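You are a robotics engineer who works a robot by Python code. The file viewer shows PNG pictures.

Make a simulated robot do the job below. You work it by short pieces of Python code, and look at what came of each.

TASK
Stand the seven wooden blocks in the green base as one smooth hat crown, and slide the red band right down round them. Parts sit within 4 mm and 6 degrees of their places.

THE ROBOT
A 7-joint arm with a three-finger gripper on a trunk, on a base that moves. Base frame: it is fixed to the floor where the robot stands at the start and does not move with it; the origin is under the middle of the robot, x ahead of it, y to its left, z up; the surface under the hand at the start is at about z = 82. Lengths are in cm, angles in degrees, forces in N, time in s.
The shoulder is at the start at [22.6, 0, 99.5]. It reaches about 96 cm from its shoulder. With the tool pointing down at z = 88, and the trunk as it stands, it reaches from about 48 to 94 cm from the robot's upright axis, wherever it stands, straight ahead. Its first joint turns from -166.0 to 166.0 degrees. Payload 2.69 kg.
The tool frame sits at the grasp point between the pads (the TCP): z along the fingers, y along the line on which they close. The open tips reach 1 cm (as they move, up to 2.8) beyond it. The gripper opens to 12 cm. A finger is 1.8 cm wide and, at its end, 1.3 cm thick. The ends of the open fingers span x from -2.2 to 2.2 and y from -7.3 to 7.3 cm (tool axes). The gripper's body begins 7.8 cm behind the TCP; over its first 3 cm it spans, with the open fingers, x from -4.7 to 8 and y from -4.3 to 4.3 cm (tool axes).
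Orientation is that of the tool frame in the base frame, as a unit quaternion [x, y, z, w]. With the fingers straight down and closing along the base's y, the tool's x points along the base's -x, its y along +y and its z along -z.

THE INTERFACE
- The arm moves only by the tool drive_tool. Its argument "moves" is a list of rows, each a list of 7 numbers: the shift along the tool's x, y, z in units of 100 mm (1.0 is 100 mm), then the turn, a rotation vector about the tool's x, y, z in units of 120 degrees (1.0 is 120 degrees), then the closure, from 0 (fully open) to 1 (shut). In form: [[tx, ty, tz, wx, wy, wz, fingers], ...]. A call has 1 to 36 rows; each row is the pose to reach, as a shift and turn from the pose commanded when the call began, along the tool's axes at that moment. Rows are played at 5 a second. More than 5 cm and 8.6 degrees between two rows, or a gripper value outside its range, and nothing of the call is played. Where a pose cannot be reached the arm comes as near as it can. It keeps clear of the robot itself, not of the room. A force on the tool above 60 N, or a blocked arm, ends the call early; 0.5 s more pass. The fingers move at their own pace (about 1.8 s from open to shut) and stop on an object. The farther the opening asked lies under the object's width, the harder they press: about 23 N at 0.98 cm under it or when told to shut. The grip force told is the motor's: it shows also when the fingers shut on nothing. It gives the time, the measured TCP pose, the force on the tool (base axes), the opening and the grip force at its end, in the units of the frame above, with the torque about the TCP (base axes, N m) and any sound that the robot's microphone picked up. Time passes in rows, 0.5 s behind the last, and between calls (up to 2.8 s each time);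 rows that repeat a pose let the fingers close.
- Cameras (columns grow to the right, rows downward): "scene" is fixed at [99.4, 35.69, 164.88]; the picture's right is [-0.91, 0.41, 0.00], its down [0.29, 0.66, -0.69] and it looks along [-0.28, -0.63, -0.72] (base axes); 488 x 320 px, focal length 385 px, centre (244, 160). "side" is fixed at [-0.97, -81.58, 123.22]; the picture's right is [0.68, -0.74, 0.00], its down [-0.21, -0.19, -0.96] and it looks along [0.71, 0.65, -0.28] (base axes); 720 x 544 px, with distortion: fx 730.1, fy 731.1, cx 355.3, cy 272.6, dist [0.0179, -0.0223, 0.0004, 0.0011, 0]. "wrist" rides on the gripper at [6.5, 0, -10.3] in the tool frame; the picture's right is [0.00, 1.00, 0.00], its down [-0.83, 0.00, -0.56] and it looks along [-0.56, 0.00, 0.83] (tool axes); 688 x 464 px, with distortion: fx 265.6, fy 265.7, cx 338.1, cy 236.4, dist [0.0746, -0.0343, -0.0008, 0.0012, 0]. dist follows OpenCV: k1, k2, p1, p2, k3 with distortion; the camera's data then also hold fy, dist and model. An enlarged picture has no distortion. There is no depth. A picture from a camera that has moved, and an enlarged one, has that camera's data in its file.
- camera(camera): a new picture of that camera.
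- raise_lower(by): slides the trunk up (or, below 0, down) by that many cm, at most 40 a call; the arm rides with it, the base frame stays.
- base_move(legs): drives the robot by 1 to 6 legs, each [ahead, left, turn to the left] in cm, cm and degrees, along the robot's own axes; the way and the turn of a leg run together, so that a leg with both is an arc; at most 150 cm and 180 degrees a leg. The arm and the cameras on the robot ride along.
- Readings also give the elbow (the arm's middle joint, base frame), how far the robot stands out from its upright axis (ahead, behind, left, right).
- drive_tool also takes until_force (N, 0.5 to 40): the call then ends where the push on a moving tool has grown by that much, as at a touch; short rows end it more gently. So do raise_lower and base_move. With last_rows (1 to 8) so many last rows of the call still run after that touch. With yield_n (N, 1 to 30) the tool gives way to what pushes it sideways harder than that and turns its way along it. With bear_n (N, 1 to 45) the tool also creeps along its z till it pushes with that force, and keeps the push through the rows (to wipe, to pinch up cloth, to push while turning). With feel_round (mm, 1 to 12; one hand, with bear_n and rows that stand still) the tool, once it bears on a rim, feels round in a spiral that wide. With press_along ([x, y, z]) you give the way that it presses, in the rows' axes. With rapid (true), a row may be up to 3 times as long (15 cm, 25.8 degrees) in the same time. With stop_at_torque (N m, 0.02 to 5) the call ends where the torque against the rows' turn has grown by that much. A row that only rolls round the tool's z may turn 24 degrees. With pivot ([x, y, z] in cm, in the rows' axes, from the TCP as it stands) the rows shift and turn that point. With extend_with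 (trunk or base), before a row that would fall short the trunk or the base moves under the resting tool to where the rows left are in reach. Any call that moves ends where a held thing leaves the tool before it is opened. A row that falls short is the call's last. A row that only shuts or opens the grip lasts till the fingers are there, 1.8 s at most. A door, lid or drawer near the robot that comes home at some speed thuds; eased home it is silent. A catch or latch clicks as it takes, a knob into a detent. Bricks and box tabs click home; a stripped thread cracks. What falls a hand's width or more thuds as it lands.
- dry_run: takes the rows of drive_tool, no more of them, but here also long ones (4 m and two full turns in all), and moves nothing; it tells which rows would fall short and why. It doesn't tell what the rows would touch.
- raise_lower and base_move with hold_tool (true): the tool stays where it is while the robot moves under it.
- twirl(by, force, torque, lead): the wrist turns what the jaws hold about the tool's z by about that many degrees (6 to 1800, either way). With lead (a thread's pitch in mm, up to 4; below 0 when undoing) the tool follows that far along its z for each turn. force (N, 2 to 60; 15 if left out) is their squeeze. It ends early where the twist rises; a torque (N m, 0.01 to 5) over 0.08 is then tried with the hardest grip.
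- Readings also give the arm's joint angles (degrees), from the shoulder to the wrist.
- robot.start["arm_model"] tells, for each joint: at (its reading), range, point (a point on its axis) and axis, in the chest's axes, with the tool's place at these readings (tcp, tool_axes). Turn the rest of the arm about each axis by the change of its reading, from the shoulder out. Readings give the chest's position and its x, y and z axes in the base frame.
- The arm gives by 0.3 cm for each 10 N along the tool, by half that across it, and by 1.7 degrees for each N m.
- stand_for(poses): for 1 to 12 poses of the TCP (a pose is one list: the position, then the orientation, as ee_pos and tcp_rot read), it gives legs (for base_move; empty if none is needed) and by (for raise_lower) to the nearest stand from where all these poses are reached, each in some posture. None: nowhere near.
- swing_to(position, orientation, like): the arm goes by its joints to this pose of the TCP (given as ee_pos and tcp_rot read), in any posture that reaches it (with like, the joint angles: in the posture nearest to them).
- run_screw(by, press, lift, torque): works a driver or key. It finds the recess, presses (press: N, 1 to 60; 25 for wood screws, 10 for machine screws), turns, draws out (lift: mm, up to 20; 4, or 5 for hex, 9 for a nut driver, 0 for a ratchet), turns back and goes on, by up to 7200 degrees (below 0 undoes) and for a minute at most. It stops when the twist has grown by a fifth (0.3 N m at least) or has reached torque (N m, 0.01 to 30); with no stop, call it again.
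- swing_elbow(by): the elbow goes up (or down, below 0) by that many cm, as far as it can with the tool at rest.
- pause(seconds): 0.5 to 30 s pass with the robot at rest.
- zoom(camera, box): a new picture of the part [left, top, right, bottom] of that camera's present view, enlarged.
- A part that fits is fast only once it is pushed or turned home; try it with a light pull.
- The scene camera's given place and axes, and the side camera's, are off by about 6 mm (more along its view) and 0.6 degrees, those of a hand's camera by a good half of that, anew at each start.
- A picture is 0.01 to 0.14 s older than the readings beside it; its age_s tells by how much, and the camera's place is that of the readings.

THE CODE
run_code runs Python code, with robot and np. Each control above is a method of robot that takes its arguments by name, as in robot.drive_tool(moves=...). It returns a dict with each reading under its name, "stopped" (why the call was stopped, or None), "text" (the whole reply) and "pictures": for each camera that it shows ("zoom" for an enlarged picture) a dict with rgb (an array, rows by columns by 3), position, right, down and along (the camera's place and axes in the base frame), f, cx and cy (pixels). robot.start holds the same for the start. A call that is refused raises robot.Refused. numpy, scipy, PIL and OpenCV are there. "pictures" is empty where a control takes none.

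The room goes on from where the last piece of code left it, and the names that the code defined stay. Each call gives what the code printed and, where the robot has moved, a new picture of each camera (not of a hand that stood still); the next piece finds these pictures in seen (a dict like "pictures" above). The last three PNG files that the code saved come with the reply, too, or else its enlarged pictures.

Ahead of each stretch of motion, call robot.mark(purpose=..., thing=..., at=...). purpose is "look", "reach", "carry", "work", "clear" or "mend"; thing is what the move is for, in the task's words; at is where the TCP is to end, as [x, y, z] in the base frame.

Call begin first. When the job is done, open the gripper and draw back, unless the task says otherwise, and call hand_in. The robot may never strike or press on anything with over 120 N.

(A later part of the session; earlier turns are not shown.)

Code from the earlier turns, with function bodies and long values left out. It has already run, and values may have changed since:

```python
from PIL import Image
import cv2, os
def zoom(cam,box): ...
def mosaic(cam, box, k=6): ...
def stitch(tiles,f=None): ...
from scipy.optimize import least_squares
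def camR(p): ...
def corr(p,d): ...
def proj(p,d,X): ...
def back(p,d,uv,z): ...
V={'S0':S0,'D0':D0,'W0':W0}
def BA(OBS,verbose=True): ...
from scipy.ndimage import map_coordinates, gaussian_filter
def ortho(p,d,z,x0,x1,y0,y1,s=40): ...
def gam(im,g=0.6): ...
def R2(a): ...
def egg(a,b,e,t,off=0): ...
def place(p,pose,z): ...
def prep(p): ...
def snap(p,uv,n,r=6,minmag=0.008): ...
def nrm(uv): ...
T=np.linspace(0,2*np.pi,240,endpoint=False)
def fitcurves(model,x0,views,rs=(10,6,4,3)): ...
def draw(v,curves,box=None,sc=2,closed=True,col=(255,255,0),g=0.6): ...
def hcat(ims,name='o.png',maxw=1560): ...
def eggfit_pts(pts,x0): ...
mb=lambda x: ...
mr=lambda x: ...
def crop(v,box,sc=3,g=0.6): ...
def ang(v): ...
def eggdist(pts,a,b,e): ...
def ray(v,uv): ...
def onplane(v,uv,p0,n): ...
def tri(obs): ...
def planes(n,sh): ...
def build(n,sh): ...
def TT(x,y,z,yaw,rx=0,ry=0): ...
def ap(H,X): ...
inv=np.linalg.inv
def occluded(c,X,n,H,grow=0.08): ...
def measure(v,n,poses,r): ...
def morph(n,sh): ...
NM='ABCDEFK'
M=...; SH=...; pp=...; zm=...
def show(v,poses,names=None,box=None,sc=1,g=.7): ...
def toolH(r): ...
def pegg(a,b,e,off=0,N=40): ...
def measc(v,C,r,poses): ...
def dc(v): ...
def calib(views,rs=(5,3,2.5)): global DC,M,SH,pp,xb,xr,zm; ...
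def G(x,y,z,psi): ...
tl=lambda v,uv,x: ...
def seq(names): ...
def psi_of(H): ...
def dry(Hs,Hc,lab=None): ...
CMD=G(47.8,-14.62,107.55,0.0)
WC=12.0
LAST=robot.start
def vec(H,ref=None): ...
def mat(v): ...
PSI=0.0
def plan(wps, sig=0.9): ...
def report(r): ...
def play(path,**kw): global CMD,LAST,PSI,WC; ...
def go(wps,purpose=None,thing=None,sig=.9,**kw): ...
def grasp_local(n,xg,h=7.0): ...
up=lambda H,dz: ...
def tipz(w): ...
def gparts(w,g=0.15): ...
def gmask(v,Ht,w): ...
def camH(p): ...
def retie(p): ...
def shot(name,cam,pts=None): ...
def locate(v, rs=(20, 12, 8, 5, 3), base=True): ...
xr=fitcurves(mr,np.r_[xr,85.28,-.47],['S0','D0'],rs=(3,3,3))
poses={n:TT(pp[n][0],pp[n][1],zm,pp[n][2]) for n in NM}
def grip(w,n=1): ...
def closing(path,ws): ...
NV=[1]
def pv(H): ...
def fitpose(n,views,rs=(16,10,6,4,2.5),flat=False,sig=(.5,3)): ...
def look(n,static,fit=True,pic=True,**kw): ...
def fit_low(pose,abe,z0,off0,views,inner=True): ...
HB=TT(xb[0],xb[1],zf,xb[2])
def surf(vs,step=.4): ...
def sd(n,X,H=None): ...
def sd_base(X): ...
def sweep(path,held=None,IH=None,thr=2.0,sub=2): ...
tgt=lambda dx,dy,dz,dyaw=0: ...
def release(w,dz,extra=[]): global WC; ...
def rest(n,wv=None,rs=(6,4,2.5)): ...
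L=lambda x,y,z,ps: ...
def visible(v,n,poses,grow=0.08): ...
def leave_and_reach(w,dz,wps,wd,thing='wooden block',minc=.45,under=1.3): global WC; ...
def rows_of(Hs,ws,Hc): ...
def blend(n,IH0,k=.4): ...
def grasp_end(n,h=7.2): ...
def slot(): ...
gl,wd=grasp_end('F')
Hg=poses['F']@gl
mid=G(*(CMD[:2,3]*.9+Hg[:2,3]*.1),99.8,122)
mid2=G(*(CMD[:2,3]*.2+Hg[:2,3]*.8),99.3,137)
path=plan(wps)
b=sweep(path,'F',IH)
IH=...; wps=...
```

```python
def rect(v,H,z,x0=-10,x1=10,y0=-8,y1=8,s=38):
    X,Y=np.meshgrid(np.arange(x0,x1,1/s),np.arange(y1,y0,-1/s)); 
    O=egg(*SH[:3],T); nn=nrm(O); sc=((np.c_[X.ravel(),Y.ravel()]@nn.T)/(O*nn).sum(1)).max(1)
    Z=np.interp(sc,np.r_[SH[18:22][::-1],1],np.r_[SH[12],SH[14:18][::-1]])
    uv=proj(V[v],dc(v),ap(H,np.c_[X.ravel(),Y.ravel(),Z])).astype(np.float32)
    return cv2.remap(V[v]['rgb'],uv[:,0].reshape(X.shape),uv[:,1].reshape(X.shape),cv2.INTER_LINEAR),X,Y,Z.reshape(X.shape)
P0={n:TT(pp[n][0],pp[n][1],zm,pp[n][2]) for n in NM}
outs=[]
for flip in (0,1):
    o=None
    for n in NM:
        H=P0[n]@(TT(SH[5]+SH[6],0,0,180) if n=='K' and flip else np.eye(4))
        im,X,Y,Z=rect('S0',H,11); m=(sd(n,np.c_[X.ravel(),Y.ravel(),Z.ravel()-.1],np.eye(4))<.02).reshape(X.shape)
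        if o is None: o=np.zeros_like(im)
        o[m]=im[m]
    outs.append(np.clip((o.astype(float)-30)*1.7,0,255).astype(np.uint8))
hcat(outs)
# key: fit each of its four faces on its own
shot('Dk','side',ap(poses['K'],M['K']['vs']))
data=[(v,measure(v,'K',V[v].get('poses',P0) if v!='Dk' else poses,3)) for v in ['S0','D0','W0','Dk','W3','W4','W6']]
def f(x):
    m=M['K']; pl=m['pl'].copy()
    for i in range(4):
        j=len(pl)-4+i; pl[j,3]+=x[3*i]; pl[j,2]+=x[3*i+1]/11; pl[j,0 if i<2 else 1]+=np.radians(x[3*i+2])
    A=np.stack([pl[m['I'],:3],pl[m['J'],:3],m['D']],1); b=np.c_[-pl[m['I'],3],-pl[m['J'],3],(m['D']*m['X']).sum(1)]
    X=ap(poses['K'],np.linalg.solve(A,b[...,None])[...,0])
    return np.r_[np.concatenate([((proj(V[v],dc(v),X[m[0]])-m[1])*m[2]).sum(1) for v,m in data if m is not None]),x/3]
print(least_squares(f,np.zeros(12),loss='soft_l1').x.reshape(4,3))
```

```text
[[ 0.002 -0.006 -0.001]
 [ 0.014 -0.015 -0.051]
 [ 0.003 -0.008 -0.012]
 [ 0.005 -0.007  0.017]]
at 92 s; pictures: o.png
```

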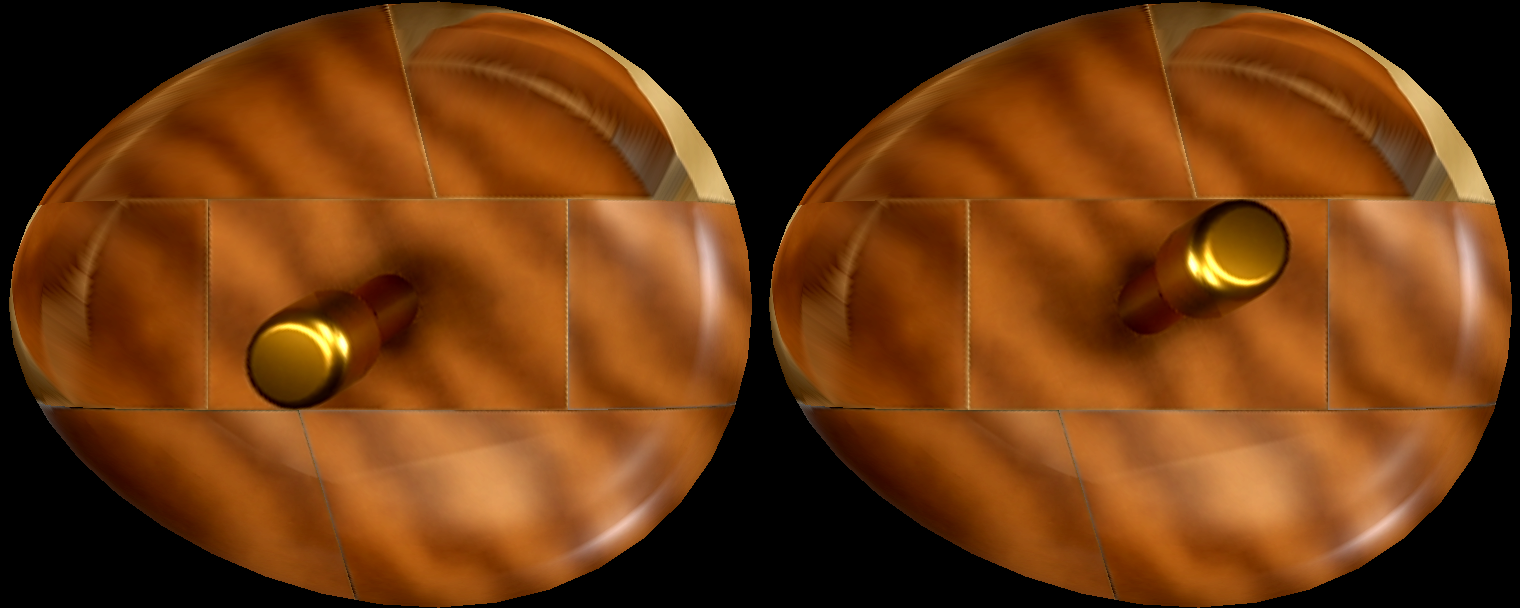

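```python
def samp(v,H,xy):
    O=egg(*SH[:3],T); nn=nrm(O); sc=((xy@nn.T)/(O*nn).sum(1)).max(1); Z=np.interp(sc,np.r_[SH[18:22][::-1],1],np.r_[SH[12],SH[14:18][::-1]])
    uv=proj(V[v],dc(v),ap(H,np.c_[xy,Z])); im=V[v]['rgb'].astype(float); a=map_coordinates(im[...,0]-im[...,2],[uv[:,1],uv[:,0]],order=1); a=gaussian_filter(a,1.5); return a/a.mean()-1
xs=np.linspace(-4.3,4.7,60); ys=np.linspace(-2.5,2.5,35); e=.15
segs=[]
for nm,sel in [('C',xs<1.3),('D',xs>1.8)]: segs.append((nm,np.c_[xs[sel],0*xs[sel]+2.78-e],np.c_[xs[sel]-.3,0*xs[sel]+2.78+e]))
for nm,sel in [('E',xs<-2.5),('B',xs>-2.1)]: segs.append((nm,np.c_[xs[sel],0*xs[sel]-2.78+e],np.c_[xs[sel]+.3,0*xs[sel]-2.78-e]))
segs+=[('A',np.c_[0*ys-4.54+e,ys],np.c_[0*ys-4.54-e,ys+.15]),('F',np.c_[0*ys+4.93-e,ys],np.c_[0*ys+4.93+e,ys-.15])]
for flip in (0,1):
    H=P0['K']@(TT(SH[5]+SH[6],0,0,180) if flip else np.eye(4)); A=[];B=[]
    for nm,a,b in segs: A.append(samp('S0',H,a)); B.append(samp('S0',P0[nm],b))
    print(flip,[(s[0],round(np.corrcoef(a,b)[0,1],2)) for s,a,b in zip(segs,A,B)],np.corrcoef(np.concatenate(A),np.concatenate(B))[0,1])
hcat([gam(rect('W18',HB,11)[0],.9),gam(rect('S14',HB,11)[0],.8)])
```

```text
0 [('C', np.float64(0.28)), ('D', np.float64(0.83)), ('E', np.float64(-0.64)), ('B', np.float64(0.09)), ('A', np.float64(0.44)), ('F', np.float64(-0.58))] 0.0936767042618065
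1 [('C', np.float64(-0.16)), ('D', np.float64(-0.94)), ('E', np.float64(-0.79)), ('B', np.float64(-0.72)), ('A', np.float64(-0.9)), ('F', np.float64(-0.19))] -0.4887135041728036
at 92 s; pictures: o.png
```

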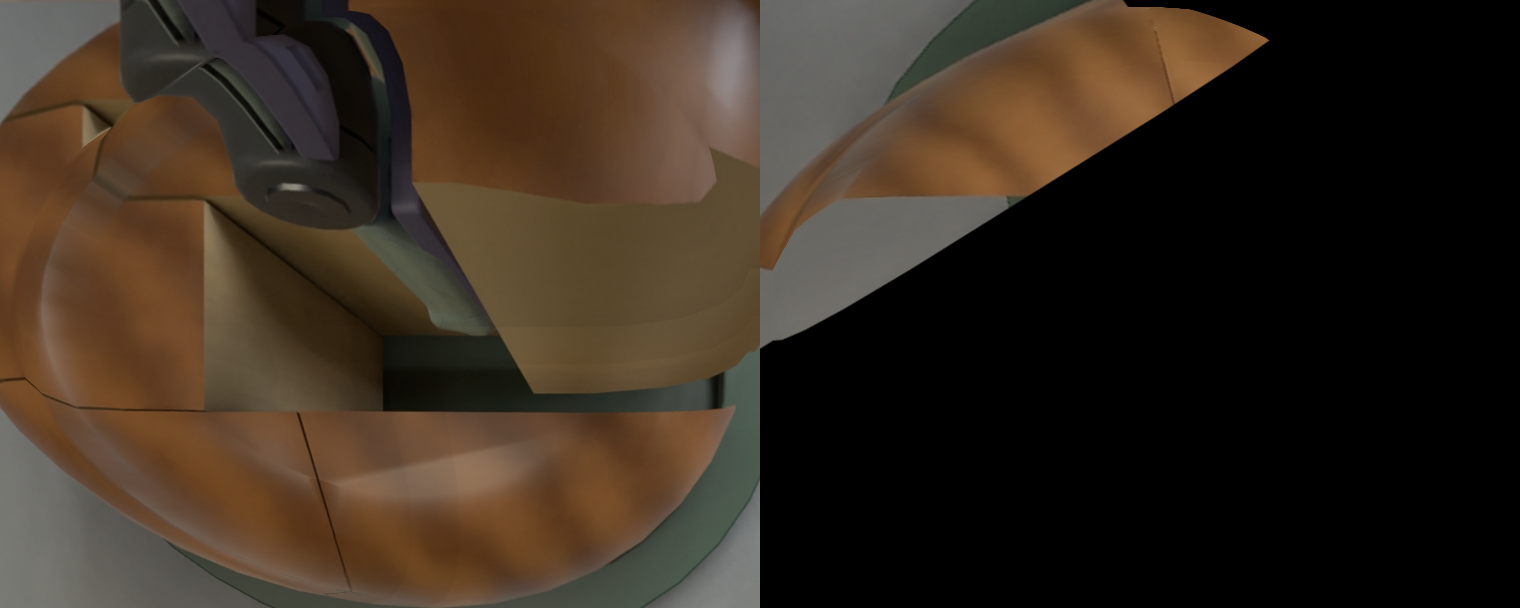

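```python
kc=(SH[5]+SH[6])/2
gl=G(kc+.03,0,14.3,90); wd=2.57; Hg=poses['K']@gl
mid=G(*(CMD[:2,3]*.88+Hg[:2,3]*.12),100.8,121)
wps=[(mid,6.2,2.5),(up(Hg,5),5.2,3),(up(Hg,2.5),4.8,1.3),(Hg,3.8,1.0)]
IHk=inv(gl); tk=lambda dx,dy,dz,a=0: HB@TT(dx,dy,dz,a)@gl
dry([up(CMD,8)]+[w[0] for w in wps]+[up(Hg,3),tk(-2,-13,10,7),tk(-1.3,-8.5,12.6,4),tk(0,0,12.6),tk(0,0,0)],CMD)
if leave_and_reach(6.6,8.0,wps,wd,minc=.2):
    vs=look('K','',rs=(8,5,3,2.5)) if False else None
    NV[0]+=1; i=NV[0]; pts=ap(poses['K'],np.vstack([M['K']['vs'],[0,0,16]])); shot('S%d'%i,'scene',pts); shot('D%d'%i,'side',pts); shot('W%d'%i,'wrist')
    fitpose('K',['S%d'%i,'D%d'%i],rs=(8,5,3,2.5)); print(pv(poses['K']),pp['K'])
    rest('F'); hcat([show('Sx',poses,'ABCDEF'),gam(V['D%d'%i]['rgb'])])
```

```text
every row is in reach
17 rows; clearances {('hand', 'B'): (0.36, 0.0), ('hand', 'C'): (0.27, 0.0), ('hand', 'D'): (0.28, 0.0), ('hand', 'F'): (0.75, 1.0), ('hand', 'K'): (0.52, 17.0)}
t 94.5 stopped None | meas [ 75.64  -15.37   98.95  120.411   0.199   0.114] | cmd [ 75.704 -15.31   98.903 120.218   0.06   -0.   ] | F [1.0, 0.0, 0.1] T [0.01, 0.01, -0.01] w 6.57 gf 0.1 q [-26.5, 108.7, 76.8, 79.7, 73.1, 105.5, 1.8] {"joints allow a turn about the tool's z of": [170.0, -180.0]}
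t 99.5 stopped None | meas [ 75.81  -35.13   97.18  130.818  -0.313  -0.143] | cmd [ 75.786 -35.078  97.165 130.635   0.      0.   ] | F [0.9, 1.7, 0.4] T [0.07, -0.05, 0.02] w 2.53 gf 21.8 q [5.0, 109.1, 86.6, 54.3, 76.4, 103.9, -12.3] {'mean force': [0.32, 0.72, 0.03], "joints allow a turn about the tool's z of": [180.0, -160.0]}
K change [-0.021 -0.005  0.021 -0.066  0.039 -0.261] res [('S20', 190, 0.01), ('D20', 184, 0.01)]
[ 75.618 -35.225  82.885  40.568   0.039  -0.261] [ 75.613 -35.227  40.635]
F change [-0.018 -0.036  0.029  0.278  0.03  -0.015] res [('Sx', 43, 0.23), ('Dx', 44, 0.25)]
F rests at [ 0.024 -0.032 -0.002  0.302  0.002  0.002]
at 100 s; pictures: scene, wrist, side, o.png
```

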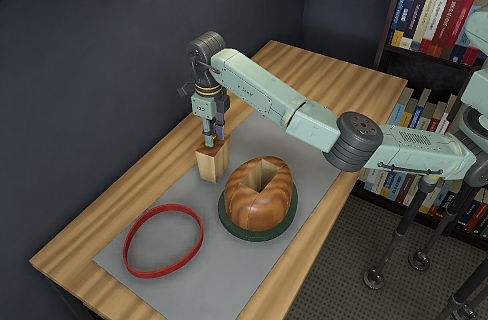

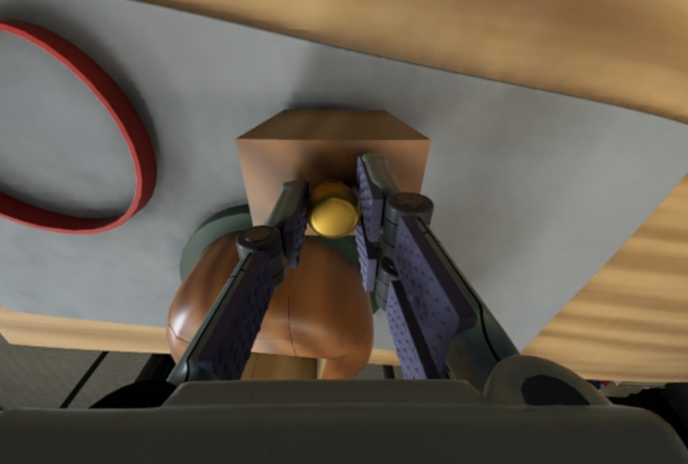

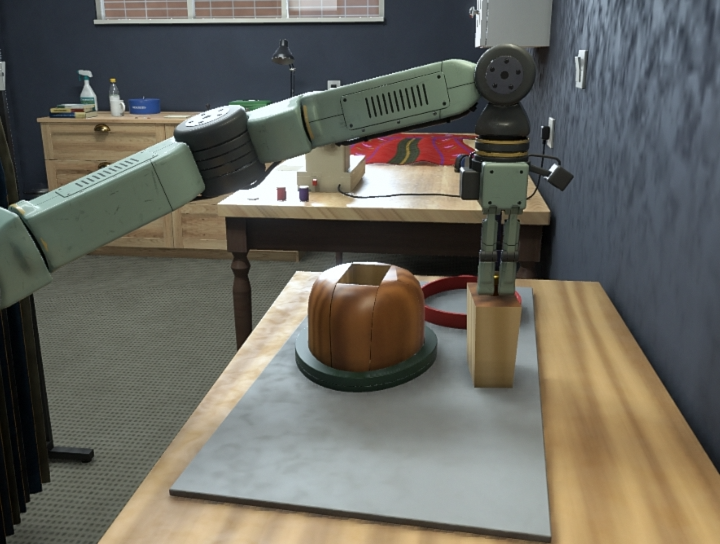

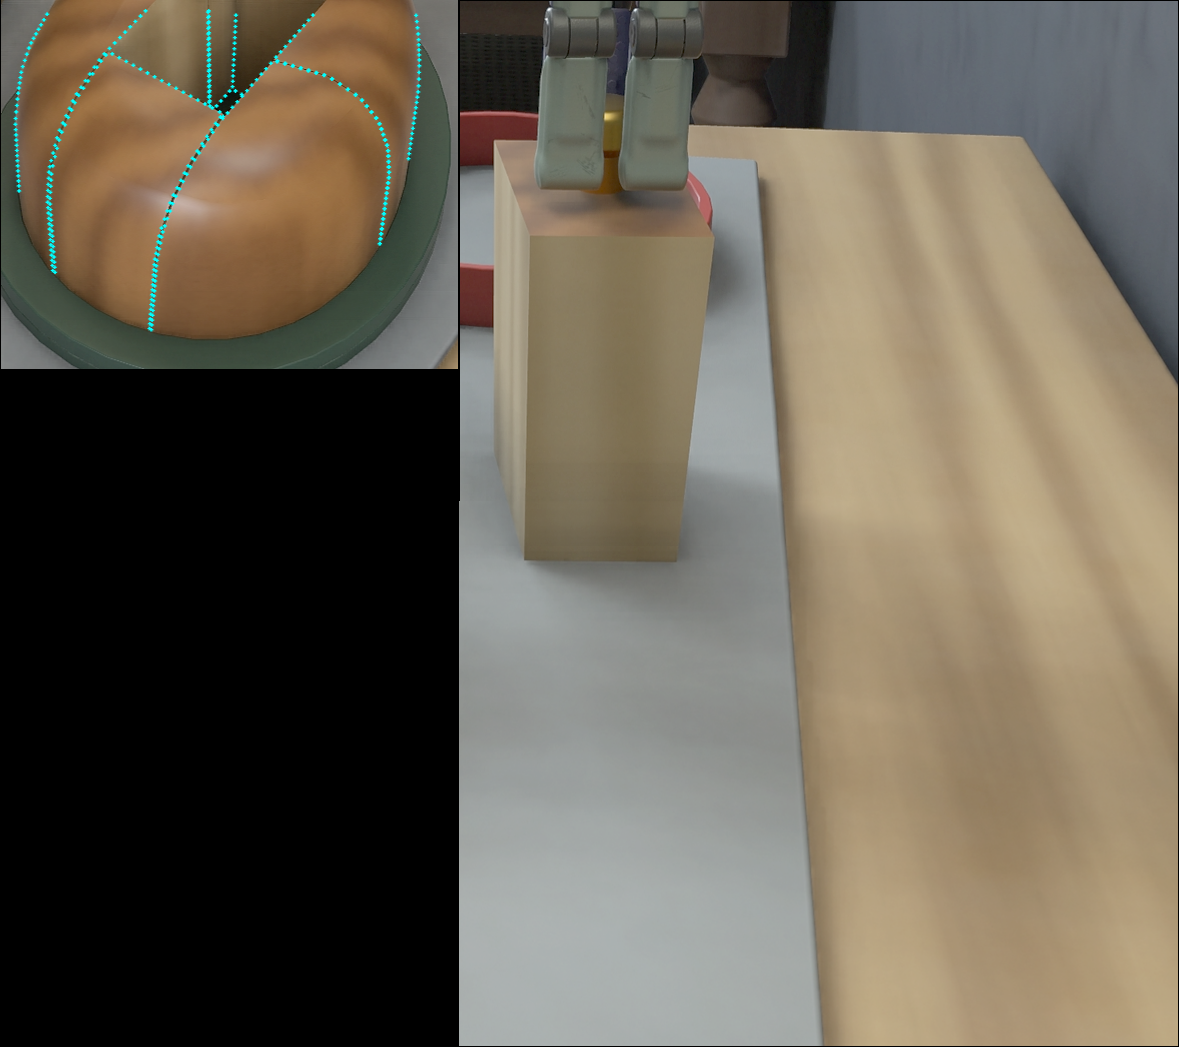

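```python
V['W20']['poses']={a:b.copy() for a,b in poses.items()}; V['W20']['static']='KBE'; locate('W20',rs=(8,5,3))
IH=inv(CMD)@poses['K']
wps=[(up(CMD,3),WC,1.3),(tgt(-2,-13.8,10,7),WC,2.2),(tgt(-1.3,-9,12.8,4),WC,2.2),(tgt(0,0,12.8),WC,2.0),(tgt(0,0,11.7),WC,1)]
path=plan(wps); b=sweep(path,'K',IH)
txt=robot.dry_run(moves=rows_of([mat(p) for p in path],path[:,6],CMD))['text']; print(txt)
if min(v[0] for v in b.values())>.4 and txt.startswith('every'):
    go(wps,'carry','wooden block'); poses['K']=CMD@IH; vs=look('K','BE'); print(pv(inv(HB)@poses['K']))
```

```text
W20 dd [ 0.068 -0.022 -0.136 -0.076 -0.033 -0.211]
17 rows; clearances {('K', 'B'): (0.72, 17.0), ('K', 'E'): (0.72, 17.0), ('K', 'F'): (0.73, 17.0), ('K', 'A'): (0.72, 17.0), ('K', 'C'): (0.72, 17.0), ('K', 'D'): (0.72, 17.0)}
every row is in reach
t 103.4 stopped None | meas [ 69.45  -19.01  109.46  120.354   0.099   0.057] | cmd [ 69.664 -18.873 109.649 120.375   0.261   0.039] | F [-0.3, -0.1, -3.2] T [0.02, -0.03, -0.03] w 2.53 gf 21.5 q [-22.6, 118.1, 70.3, 76.6, 64.8, 113.4, -4.7] {"joints allow a turn about the tool's z of": [170.0, -170.0]}
W21 dd [ 0.02  -0.114  0.003 -0.076 -0.073 -0.039]
K change [ 0.029  0.002 -0.155 -0.301 -0.098  0.18 ] res [('W21', 131, 0.56), ('S21', 190, 0.25), ('D21', 177, 0.23)]
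[ 0.011 -0.007 11.545 -0.301 -0.098  0.18 ]
at 103 s; pictures: scene, wrist, side, o.png
```

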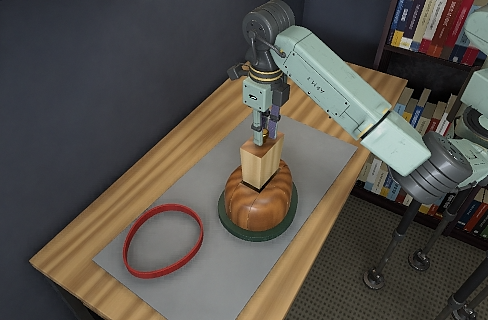

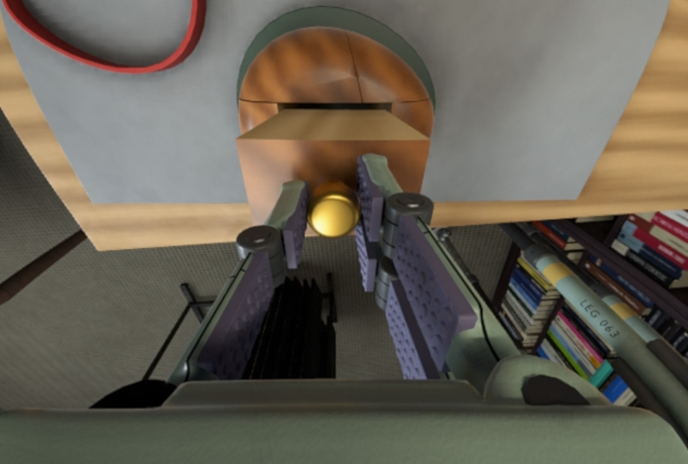

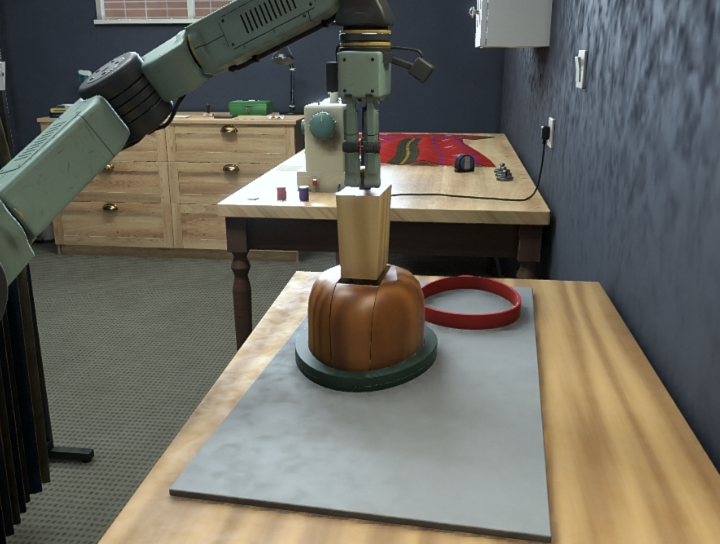

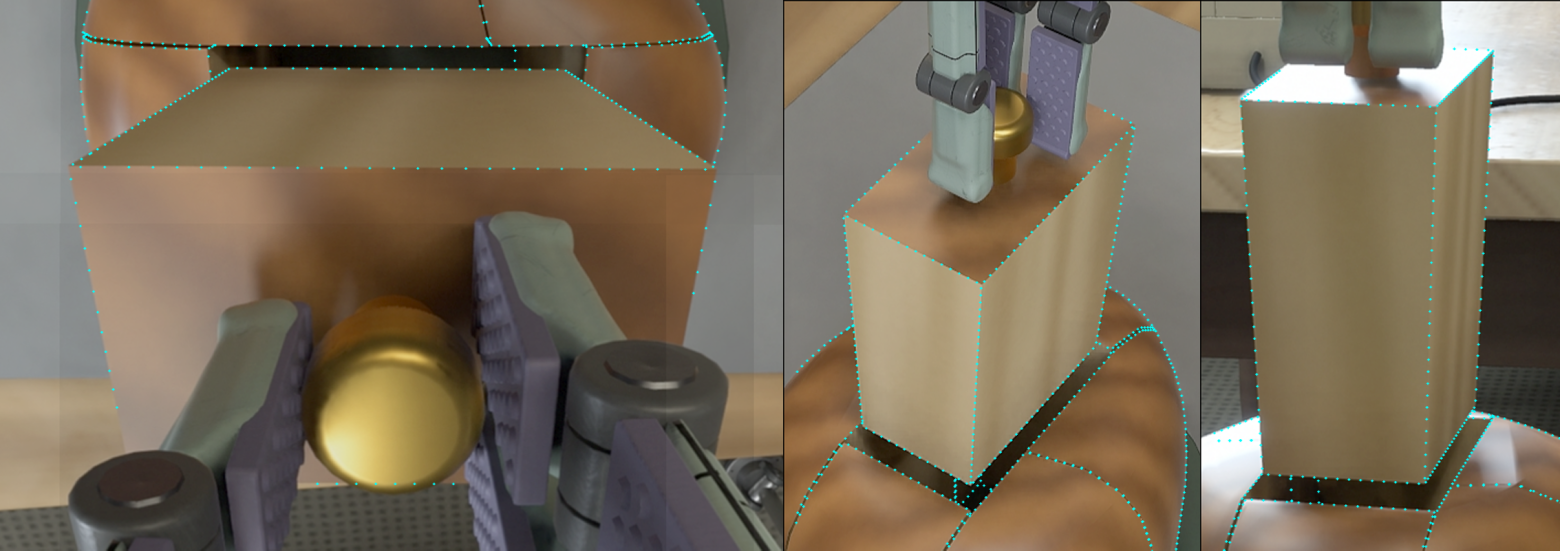

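```python
IH=blend('K',IH)
go([(tgt(-.01,.01,1.0),WC,1.2),(tgt(-.01,.01,-.22),WC,.35)],'carry','wooden block',sig=.5,until_force=9)
poses['K']=CMD@IH; vs=look('K','BE',fit=False)
Image.fromarray(gam(V[vs[2]]['rgb'],.8)).save('o2.png')
```

```text
t 108.7 stopped None | meas [ 69.52  -18.92   98.    120.411   0.      0.   ] | cmd [ 69.619 -18.896  97.884 120.615   0.188  -0.   ] | F [-0.9, -0.5, -0.8] T [0.03, 0.02, 0.01] w 2.53 gf 22.1 q [-27.1, 108.5, 74.8, 91.7, 70.6, 103.8, -9.8] {"joints allow a turn about the tool's z of": [180.0, -170.0]}
W22 dd [ 0.026  0.035 -0.138 -0.009 -0.151  0.021]
at 109 s; pictures: scene, wrist, side, o.png, o2.png
```

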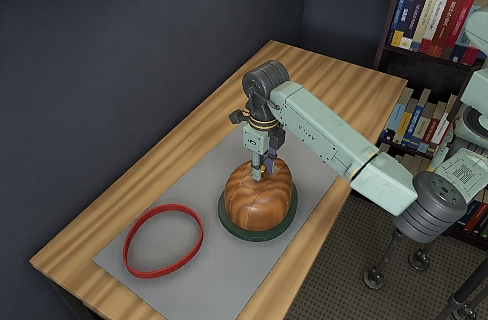

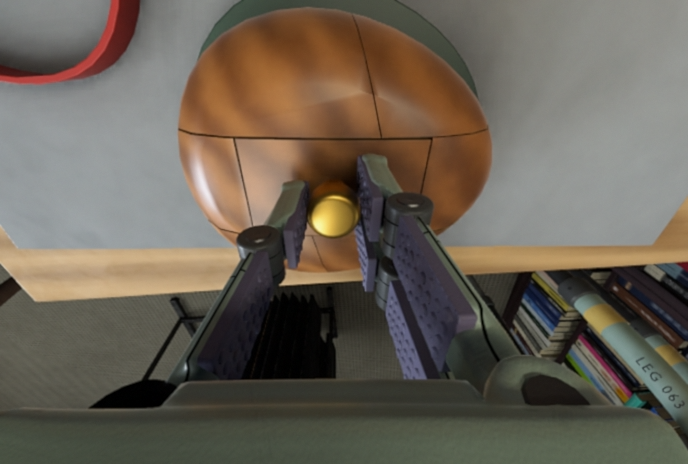

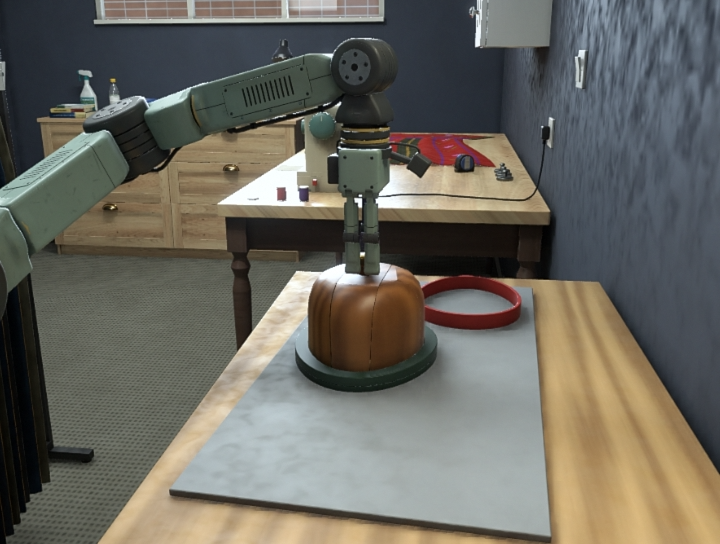

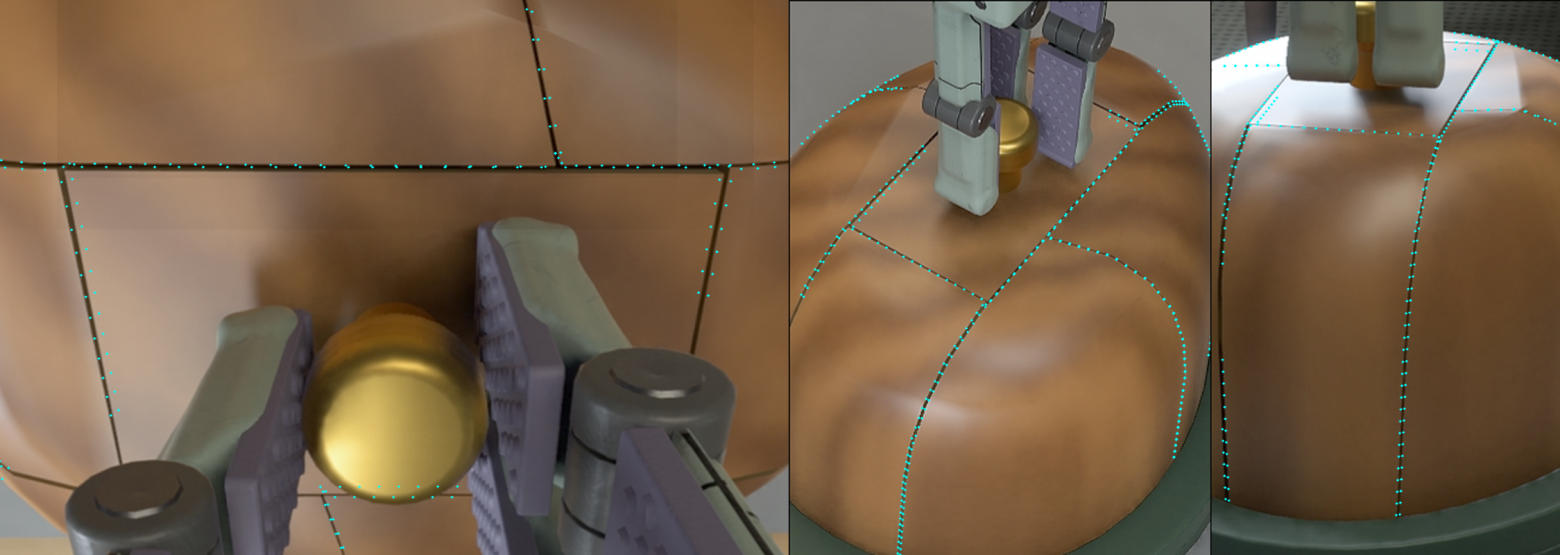

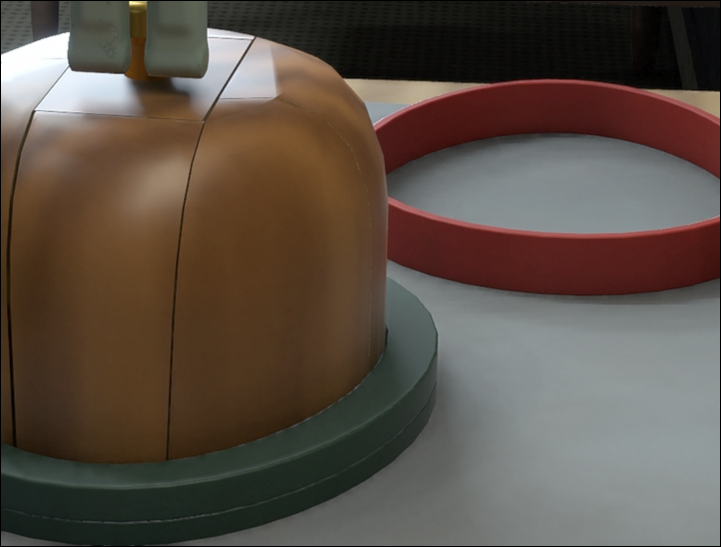

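```python
poses['K']=HB@TT(0,0,0,0)
HR=TT(xr[0],xr[1],zm,xr[2]); BH=2.35
def bandcurves(): 
    o=egg(*xr[3:6],T); i=egg(*xr[3:6],T,xr[7]); z=lambda p,h: np.c_[p,np.full(len(p),h)]
    return [z(o,BH),z(i,BH),z(egg(*xr[3:6],T,-.02),.02),z(egg(*xr[3:6],T,xr[7]+.02),.02)]
def bandvis(v,H,j):
    C=bandcurves()[j]; n=nrm(C[:,:2]); c=ap(inv(H),V[v]['position']); d=c[:2]-C[:,:2]; cs=(n*d).sum(1)/np.linalg.norm(d,axis=1)
    return np.ones(len(C),bool) if j<2 else (cs>.25 if j==2 else cs<-.45)
def fitband(H,views,rs=(4,3,2.5),js=(0,1,2,3)):
    x=np.zeros(6); Cs=bandcurves()
    for r in rs:
        Hc=H@TT(*x); data=[]
        for v in views:
            for j in js:
                i,q,n=measc(v,ap(Hc,Cs[j]),r,poses); ok=bandvis(v,Hc,j)[i]; data.append((v,j,i[ok],q[ok],n[ok]))
        def f(x): return np.concatenate([((proj(V[v],dc(v),ap(H@TT(*x),Cs[j]))[i]-q)*n).sum(1) for v,j,i,q,n in data]+[x*.01])
        s=least_squares(f,x,loss='cauchy',f_scale=r/3.5); x=s.x
    print('band change',x,'res',np.median(abs(s.fun)),np.percentile(abs(s.fun),80),len(s.fun)); return H@TT(*x)
def showband(v,H,sc=None):
    uv=np.vstack([proj(V[v],dc(v),ap(H,C))[bandvis(v,H,j)] for j,C in enumerate(bandcurves())]); h,w=V[v]['rgb'].shape[:2]
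    box=[*np.maximum(uv.min(0)-90,0).astype(int),*np.minimum(uv.max(0)+90,[w,h]).astype(int)]; sc=sc or 760/(box[2]-box[0]); im=crop(v,box,sc,.7)
    for q in (uv[::2]-box[:2]+.5)*sc-.5: cv2.circle(im,tuple(int(a) for a in np.clip(q,-1e4,1e4)*16),16,(0,255,255),-1,cv2.LINE_AA,4)
    return im
shot('Sx','scene',ap(HR,np.vstack(bandcurves()))); shot('Dx','side',ap(HR,np.vstack(bandcurves())))
HR2=fitband(HR,['Sx','Dx','W20','W22']); print(pv(HR2))
Tt=np.linspace(-np.pi,np.pi,3601); C=egg(*xr[3:6],Tt,-.265); nn=nrm(C); al=-27; i=np.argmin(abs(np.degrees(np.arctan2(nn[:,1],nn[:,0]))-al))
glr=G(C[i,0],C[i,1],.9+2.56,al-90); Hg=HR@glr; print(vec(Hg),np.degrees(Tt[i]))
Ht=HB@TT(0,0,15.3,0)@glr; print(vec(Ht,270))
c=Hg[:3,3]
dry([up(CMD,3.5),up(Hg,6),Hg,up(Hg,3),G(c[0]-3,c[1]+1,101.5,170),Ht,up(Ht,-6.5)],CMD)
hcat([showband('Sx',HR2),showband('W20',HR2)])
```

```text
band change [ 0.003  0.002 -0.004 -0.07   0.054 -0.025] res 0.34516279727119 0.9249893423955339 1569
[  95.818  -18.271   82.861 -149.463    0.054   -0.025]
[ 85.982 -19.63   86.325  93.607   0.      0.   ] -24.599999999999998
[ 79.264 -17.717 102.43  273.308  -0.     -0.   ]
every row is in reach
at 109 s; pictures: scene, wrist, side, o.png
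```

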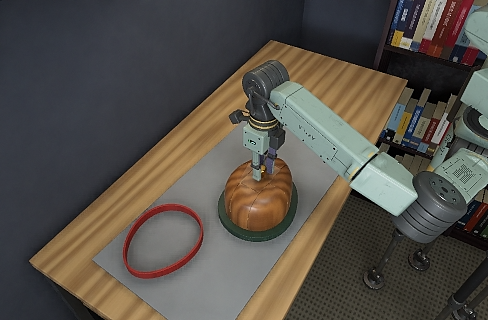

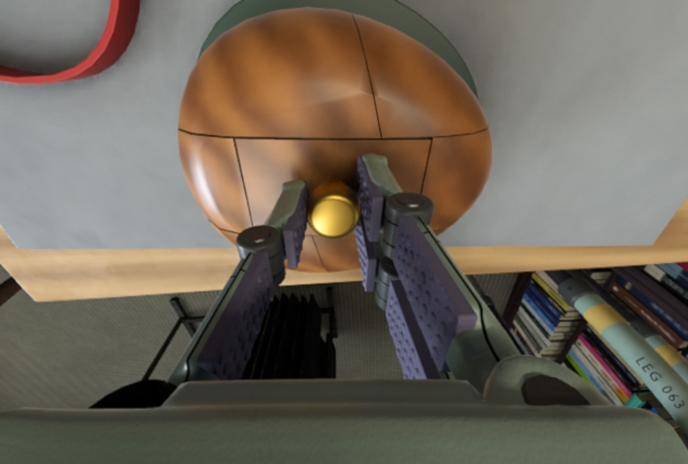

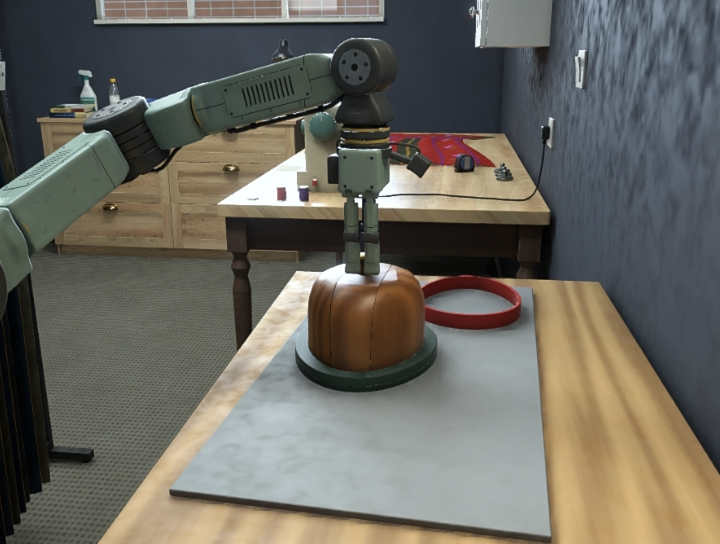

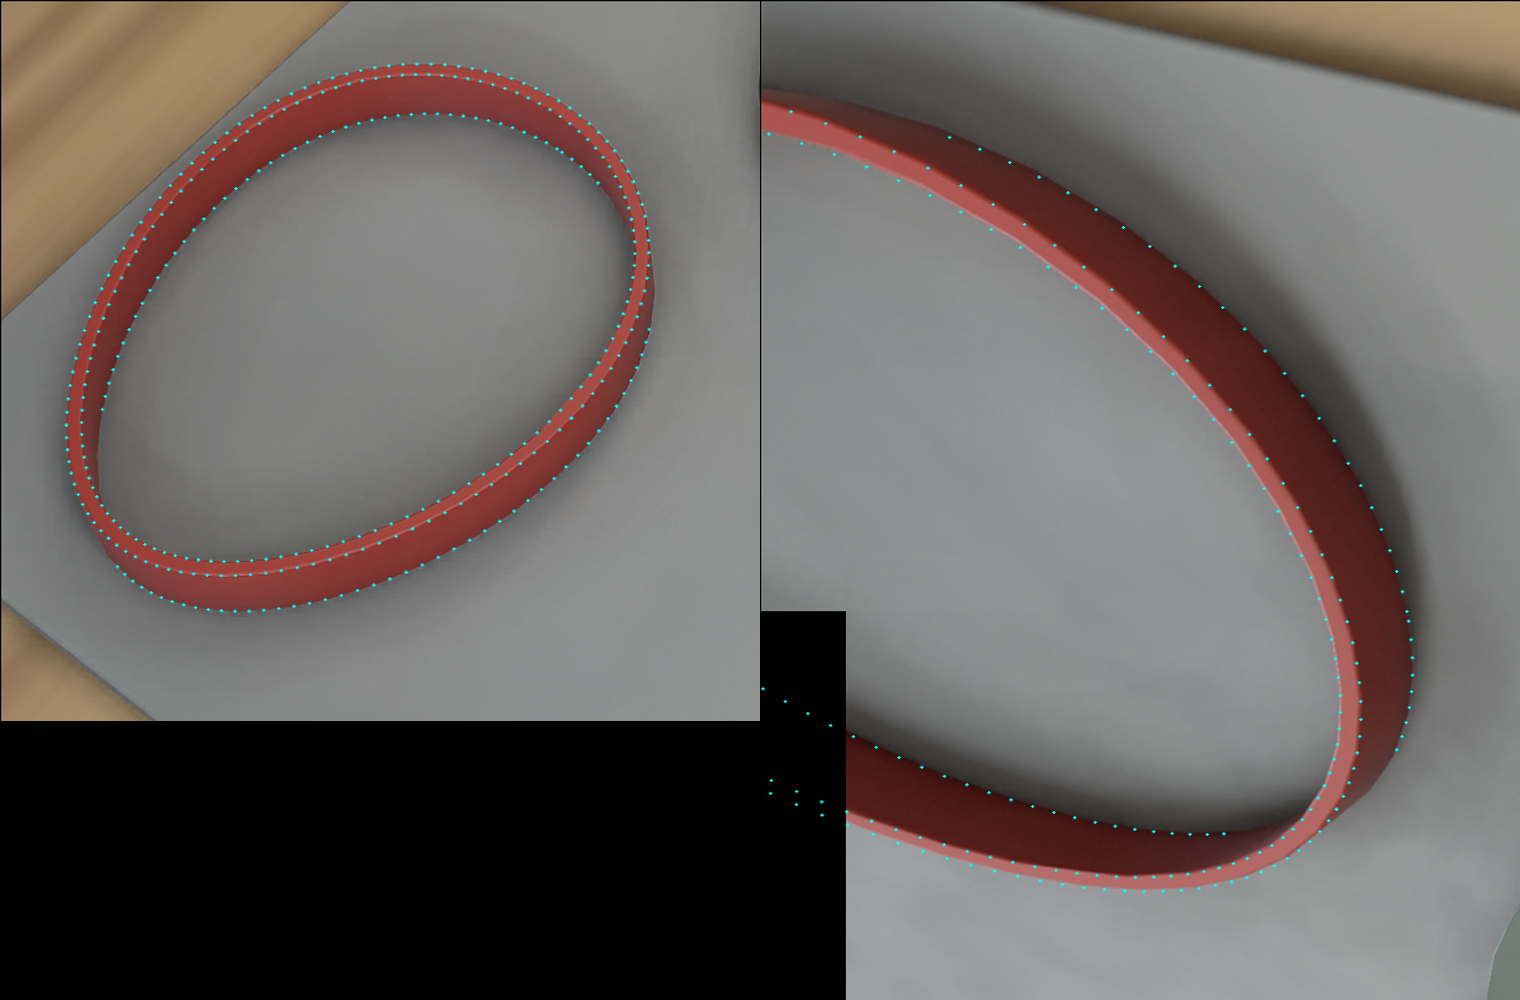

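```python
i_,q_,n_=measc('Sx',ap(HR2,bandcurves()[0]),2.5,poses); e_=((proj(V['Sx'],dc('Sx'),ap(HR2,bandcurves()[0]))[i_]-q_)*n_).sum(1)
amp={N:abs(np.sum((e_-e_.mean())*np.exp(1j*N*T[i_]))) for N in range(20,60)}; Nb=max(amp,key=amp.get); print(Nb,sorted(amp.values())[-3:])
tv=-round(24/(360/Nb))*2*np.pi/Nb; i=np.argmin(abs(Tt-tv)); al=ang(nn[i]); print(np.degrees(tv),al)
glr=G(C[i,0],C[i,1],.85+2.56,al-90); Hg=TT(.03,0,0,0)@HR@glr; c=Hg[:3,3]
wps=[(G(c[0]-4,c[1],101.3,103),3.4,2.8),(up(Hg,9),2.8,2.5),(up(Hg,3),2.6,2.0),(Hg,2.0,1.0)]
if leave_and_reach(4.2,3.8,wps,None,thing='red band'):
    play(closing(np.array([np.r_[vec(CMD,PSI),1.5]]),[1.0,.5,0,0]))
    pts=ap(HR,np.vstack(bandcurves())); shot('Sb','scene',pts); shot('Db','side',pts); shot('Wb','wrist')
    HR2=fitband(HR,['Sb','Db'],rs=(6,4,3,2.5)); print(pv(HR2)); hcat([showband('Sb',HR2),showband('Db',HR2)])
```

```text
40 [np.float64(5.931009794364814), np.float64(8.564607653076854), np.float64(29.908859217527354)]
-27.0 -29.76233709537096
17 rows; clearances {('hand', 'A'): (1.23, 0.0), ('hand', 'B'): (0.62, 0.0), ('hand', 'C'): (0.66, 0.0), ('hand', 'D'): (1.94, 0.0), ('hand', 'E'): (0.64, 0.0), ('hand', 'F'): (1.16, 0.0), ('hand', 'K'): (0.44, 0.0)}
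NOT RUN
at 109 s; pictures: none, as the robot has not moved
```

```python
w0=LAST['gripper_width']; p0=vec(CMD,PSI); pre=np.array([np.r_[p0,a] for a in (w0+.1,w0+.6,4.2)])
robot.mark(purpose='clear',thing='wooden block',at=[round(float(a),1) for a in up(CMD,3.8)[:3,3]])
WC=4.2; play(np.vstack([pre,plan([(up(CMD,3.8),4.2,2.0)])]))
robot.mark(purpose='reach',thing='red band',at=[round(float(a),1) for a in Hg[:3,3]])
play(closing(plan(wps),[1.5,1.0,.5,0,0]))
pts=ap(HR,np.vstack(bandcurves())); shot('Sb','scene',pts); shot('Db','side',pts); shot('Wb','wrist')
HR2=fitband(HR,['Sb','Db'],rs=(6,4,3,2.5)); print(pv(HR2)); hcat([showband('Sb',HR2),showband('Db',HR2)])
```

```text
t 111.1 stopped None | meas [ 69.44  -18.89  101.66  120.155  -0.156   0.042] | cmd [ 69.619 -18.896 101.684 120.615   0.188  -0.   ] | F [-0.5, -0.4, 0.6] T [0.01, 0.01, 0.02] w 4.21 gf 0.1 q [-26.2, 111.4, 72.8, 88.0, 68.4, 106.7, -8.6] {"joints allow a turn about the tool's z of": [180.0, -170.0]}
t 116.1 stopped None | meas [ 85.94  -19.31   86.35   90.972   0.      0.   ] | cmd [ 85.997 -19.246  86.275  90.845   0.      0.   ] | F [0.8, 0.6, -0.2] T [0.02, -0.05, 0.06] w 0.56 gf 22.4 q [-11.0, 98.1, 86.4, 55.2, 85.2, 97.6, 44.3] {'mean force': [0.11, 0.01, 0.11], "joints allow a turn about the tool's z of": [120.0, -220.0]}
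band change [ 0.047 -0.018  0.001 -0.191  0.026 -0.049] res 0.24868794840506794 0.5029070409154623 957
[  95.769  -18.276   82.866 -149.584    0.026   -0.049]
at 116 s; pictures: scene, wrist, side, o.png
```

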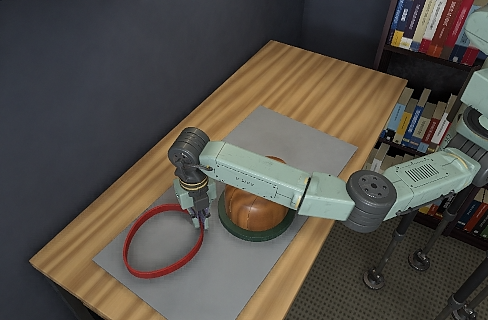

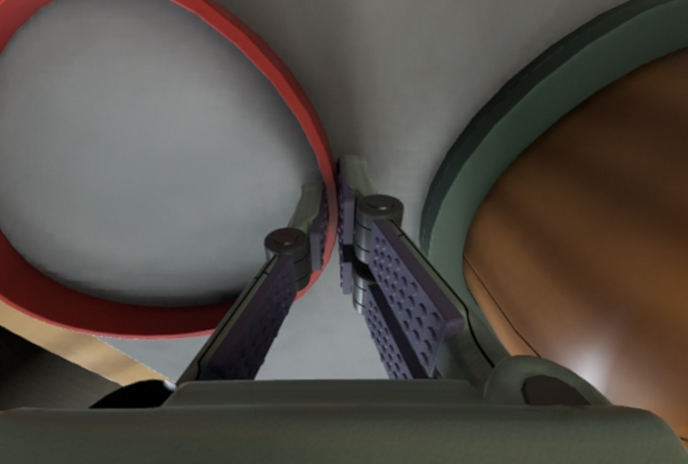

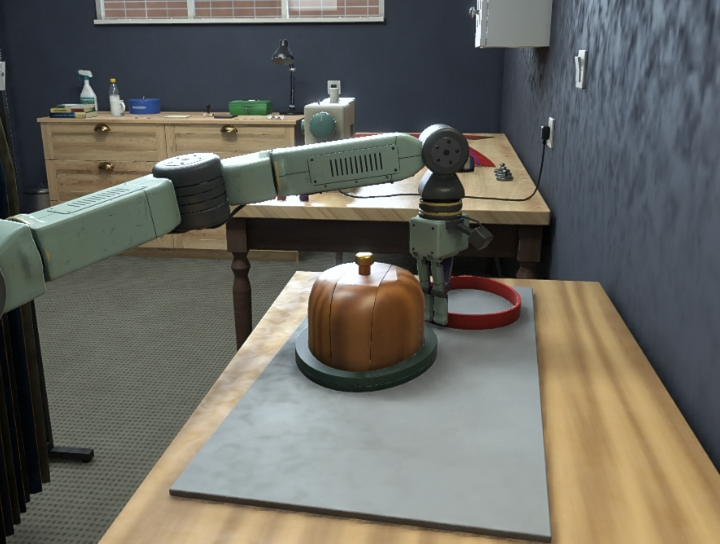

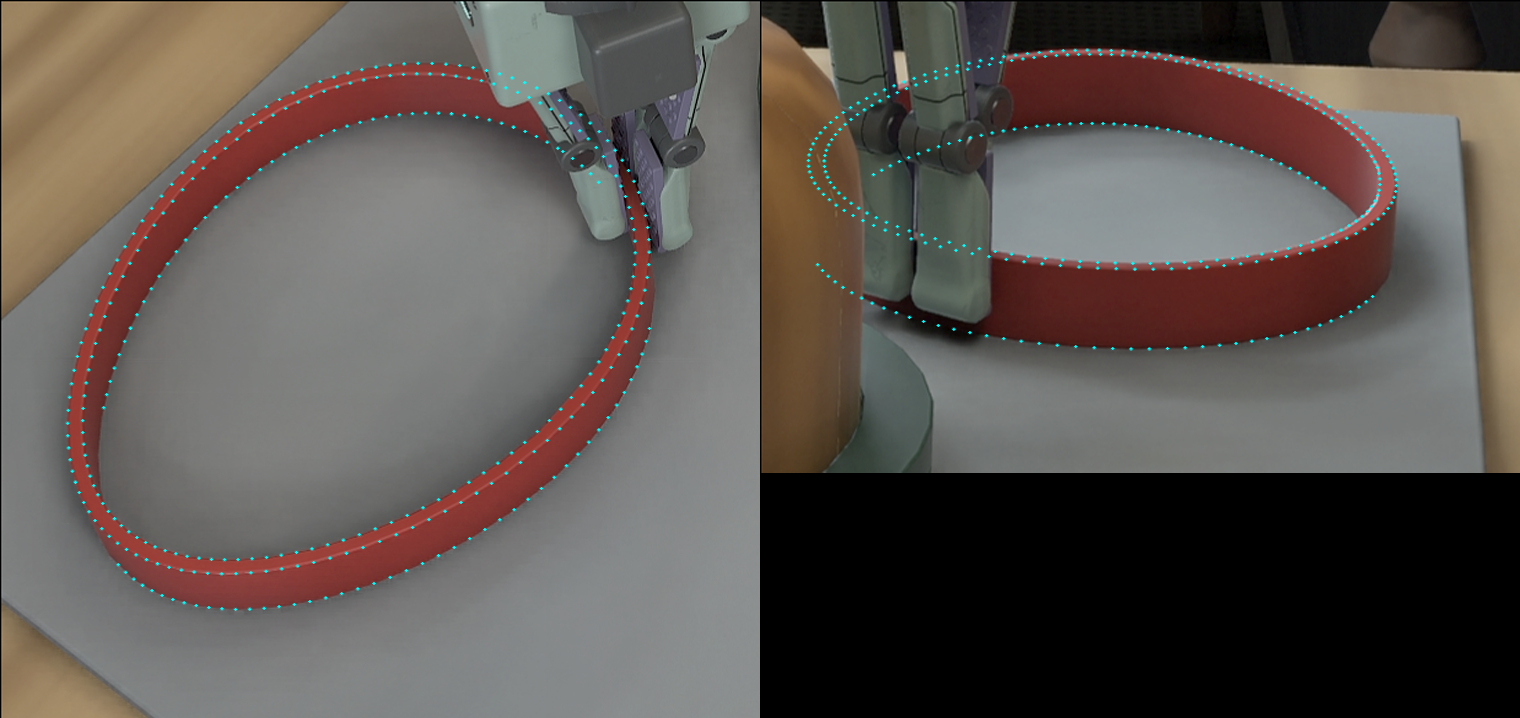

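```python
IH=inv(CMD)@HR2; c=CMD[:3,3]; psT=vec(tgt(0,0,16),270)[3]
wps=[(up(CMD,2.5),WC,1.1),(G(c[0]-3.5,c[1]+.7,103.0,160),WC,2.2),(tgt(0,0,16.2),WC,2,psT),(tgt(0,0,12),WC,1.3)]
path=plan(wps); b=sweep(path)
BP=np.vstack(bandcurves()); dm=[min(sd(n,ap(mat(p)@IH,BP)).min() for n in NM) for p in path]; print(np.round(dm,1))
txt=robot.dry_run(moves=rows_of([mat(p) for p in path],path[:,6],CMD))['text']; print(txt)
if min(dm)>1.8 and txt.startswith('every'):
    go(wps,'carry','red band')
    Hb=CMD@IH; pts=np.vstack([ap(Hb,BP),ap(HB,BP*[1.2,1.2,1])]); shot('Sb','scene',pts); shot('Db','side',pts); shot('Wb','wrist')
    hcat([showband('Sb',Hb),showband('Db',Hb)])
```

```text
29 rows; clearances {}
[5.9 5.9 5.8 5.5 5.2 4.7 4.3 4.1 3.7 3.7 4.6 4.9 5.  5.  4.  2.8 2.3 2.3 2.3 2.3 2.3 2.5 4.  5.2 4.8 3.8 2.5 2.4 2.2]
every row is in reach
t 122.3 stopped None | meas [ 79.05  -17.99   99.01  270.486  -0.243  -0.08 ] | cmd [ 79.195 -18.073  99.074 270.737  -0.03   -0.047] | F [0.3, -0.1, -1.8] T [-0.02, -0.08, 0.04] w 0.56 gf 22.4 q [-19.0, 114.2, 87.5, 67.7, 68.0, 101.1, -141.9] {"joints allow a turn about the tool's z of": [310.0, -30.0]}
at 122 s; pictures: scene, wrist, side, o.png
```

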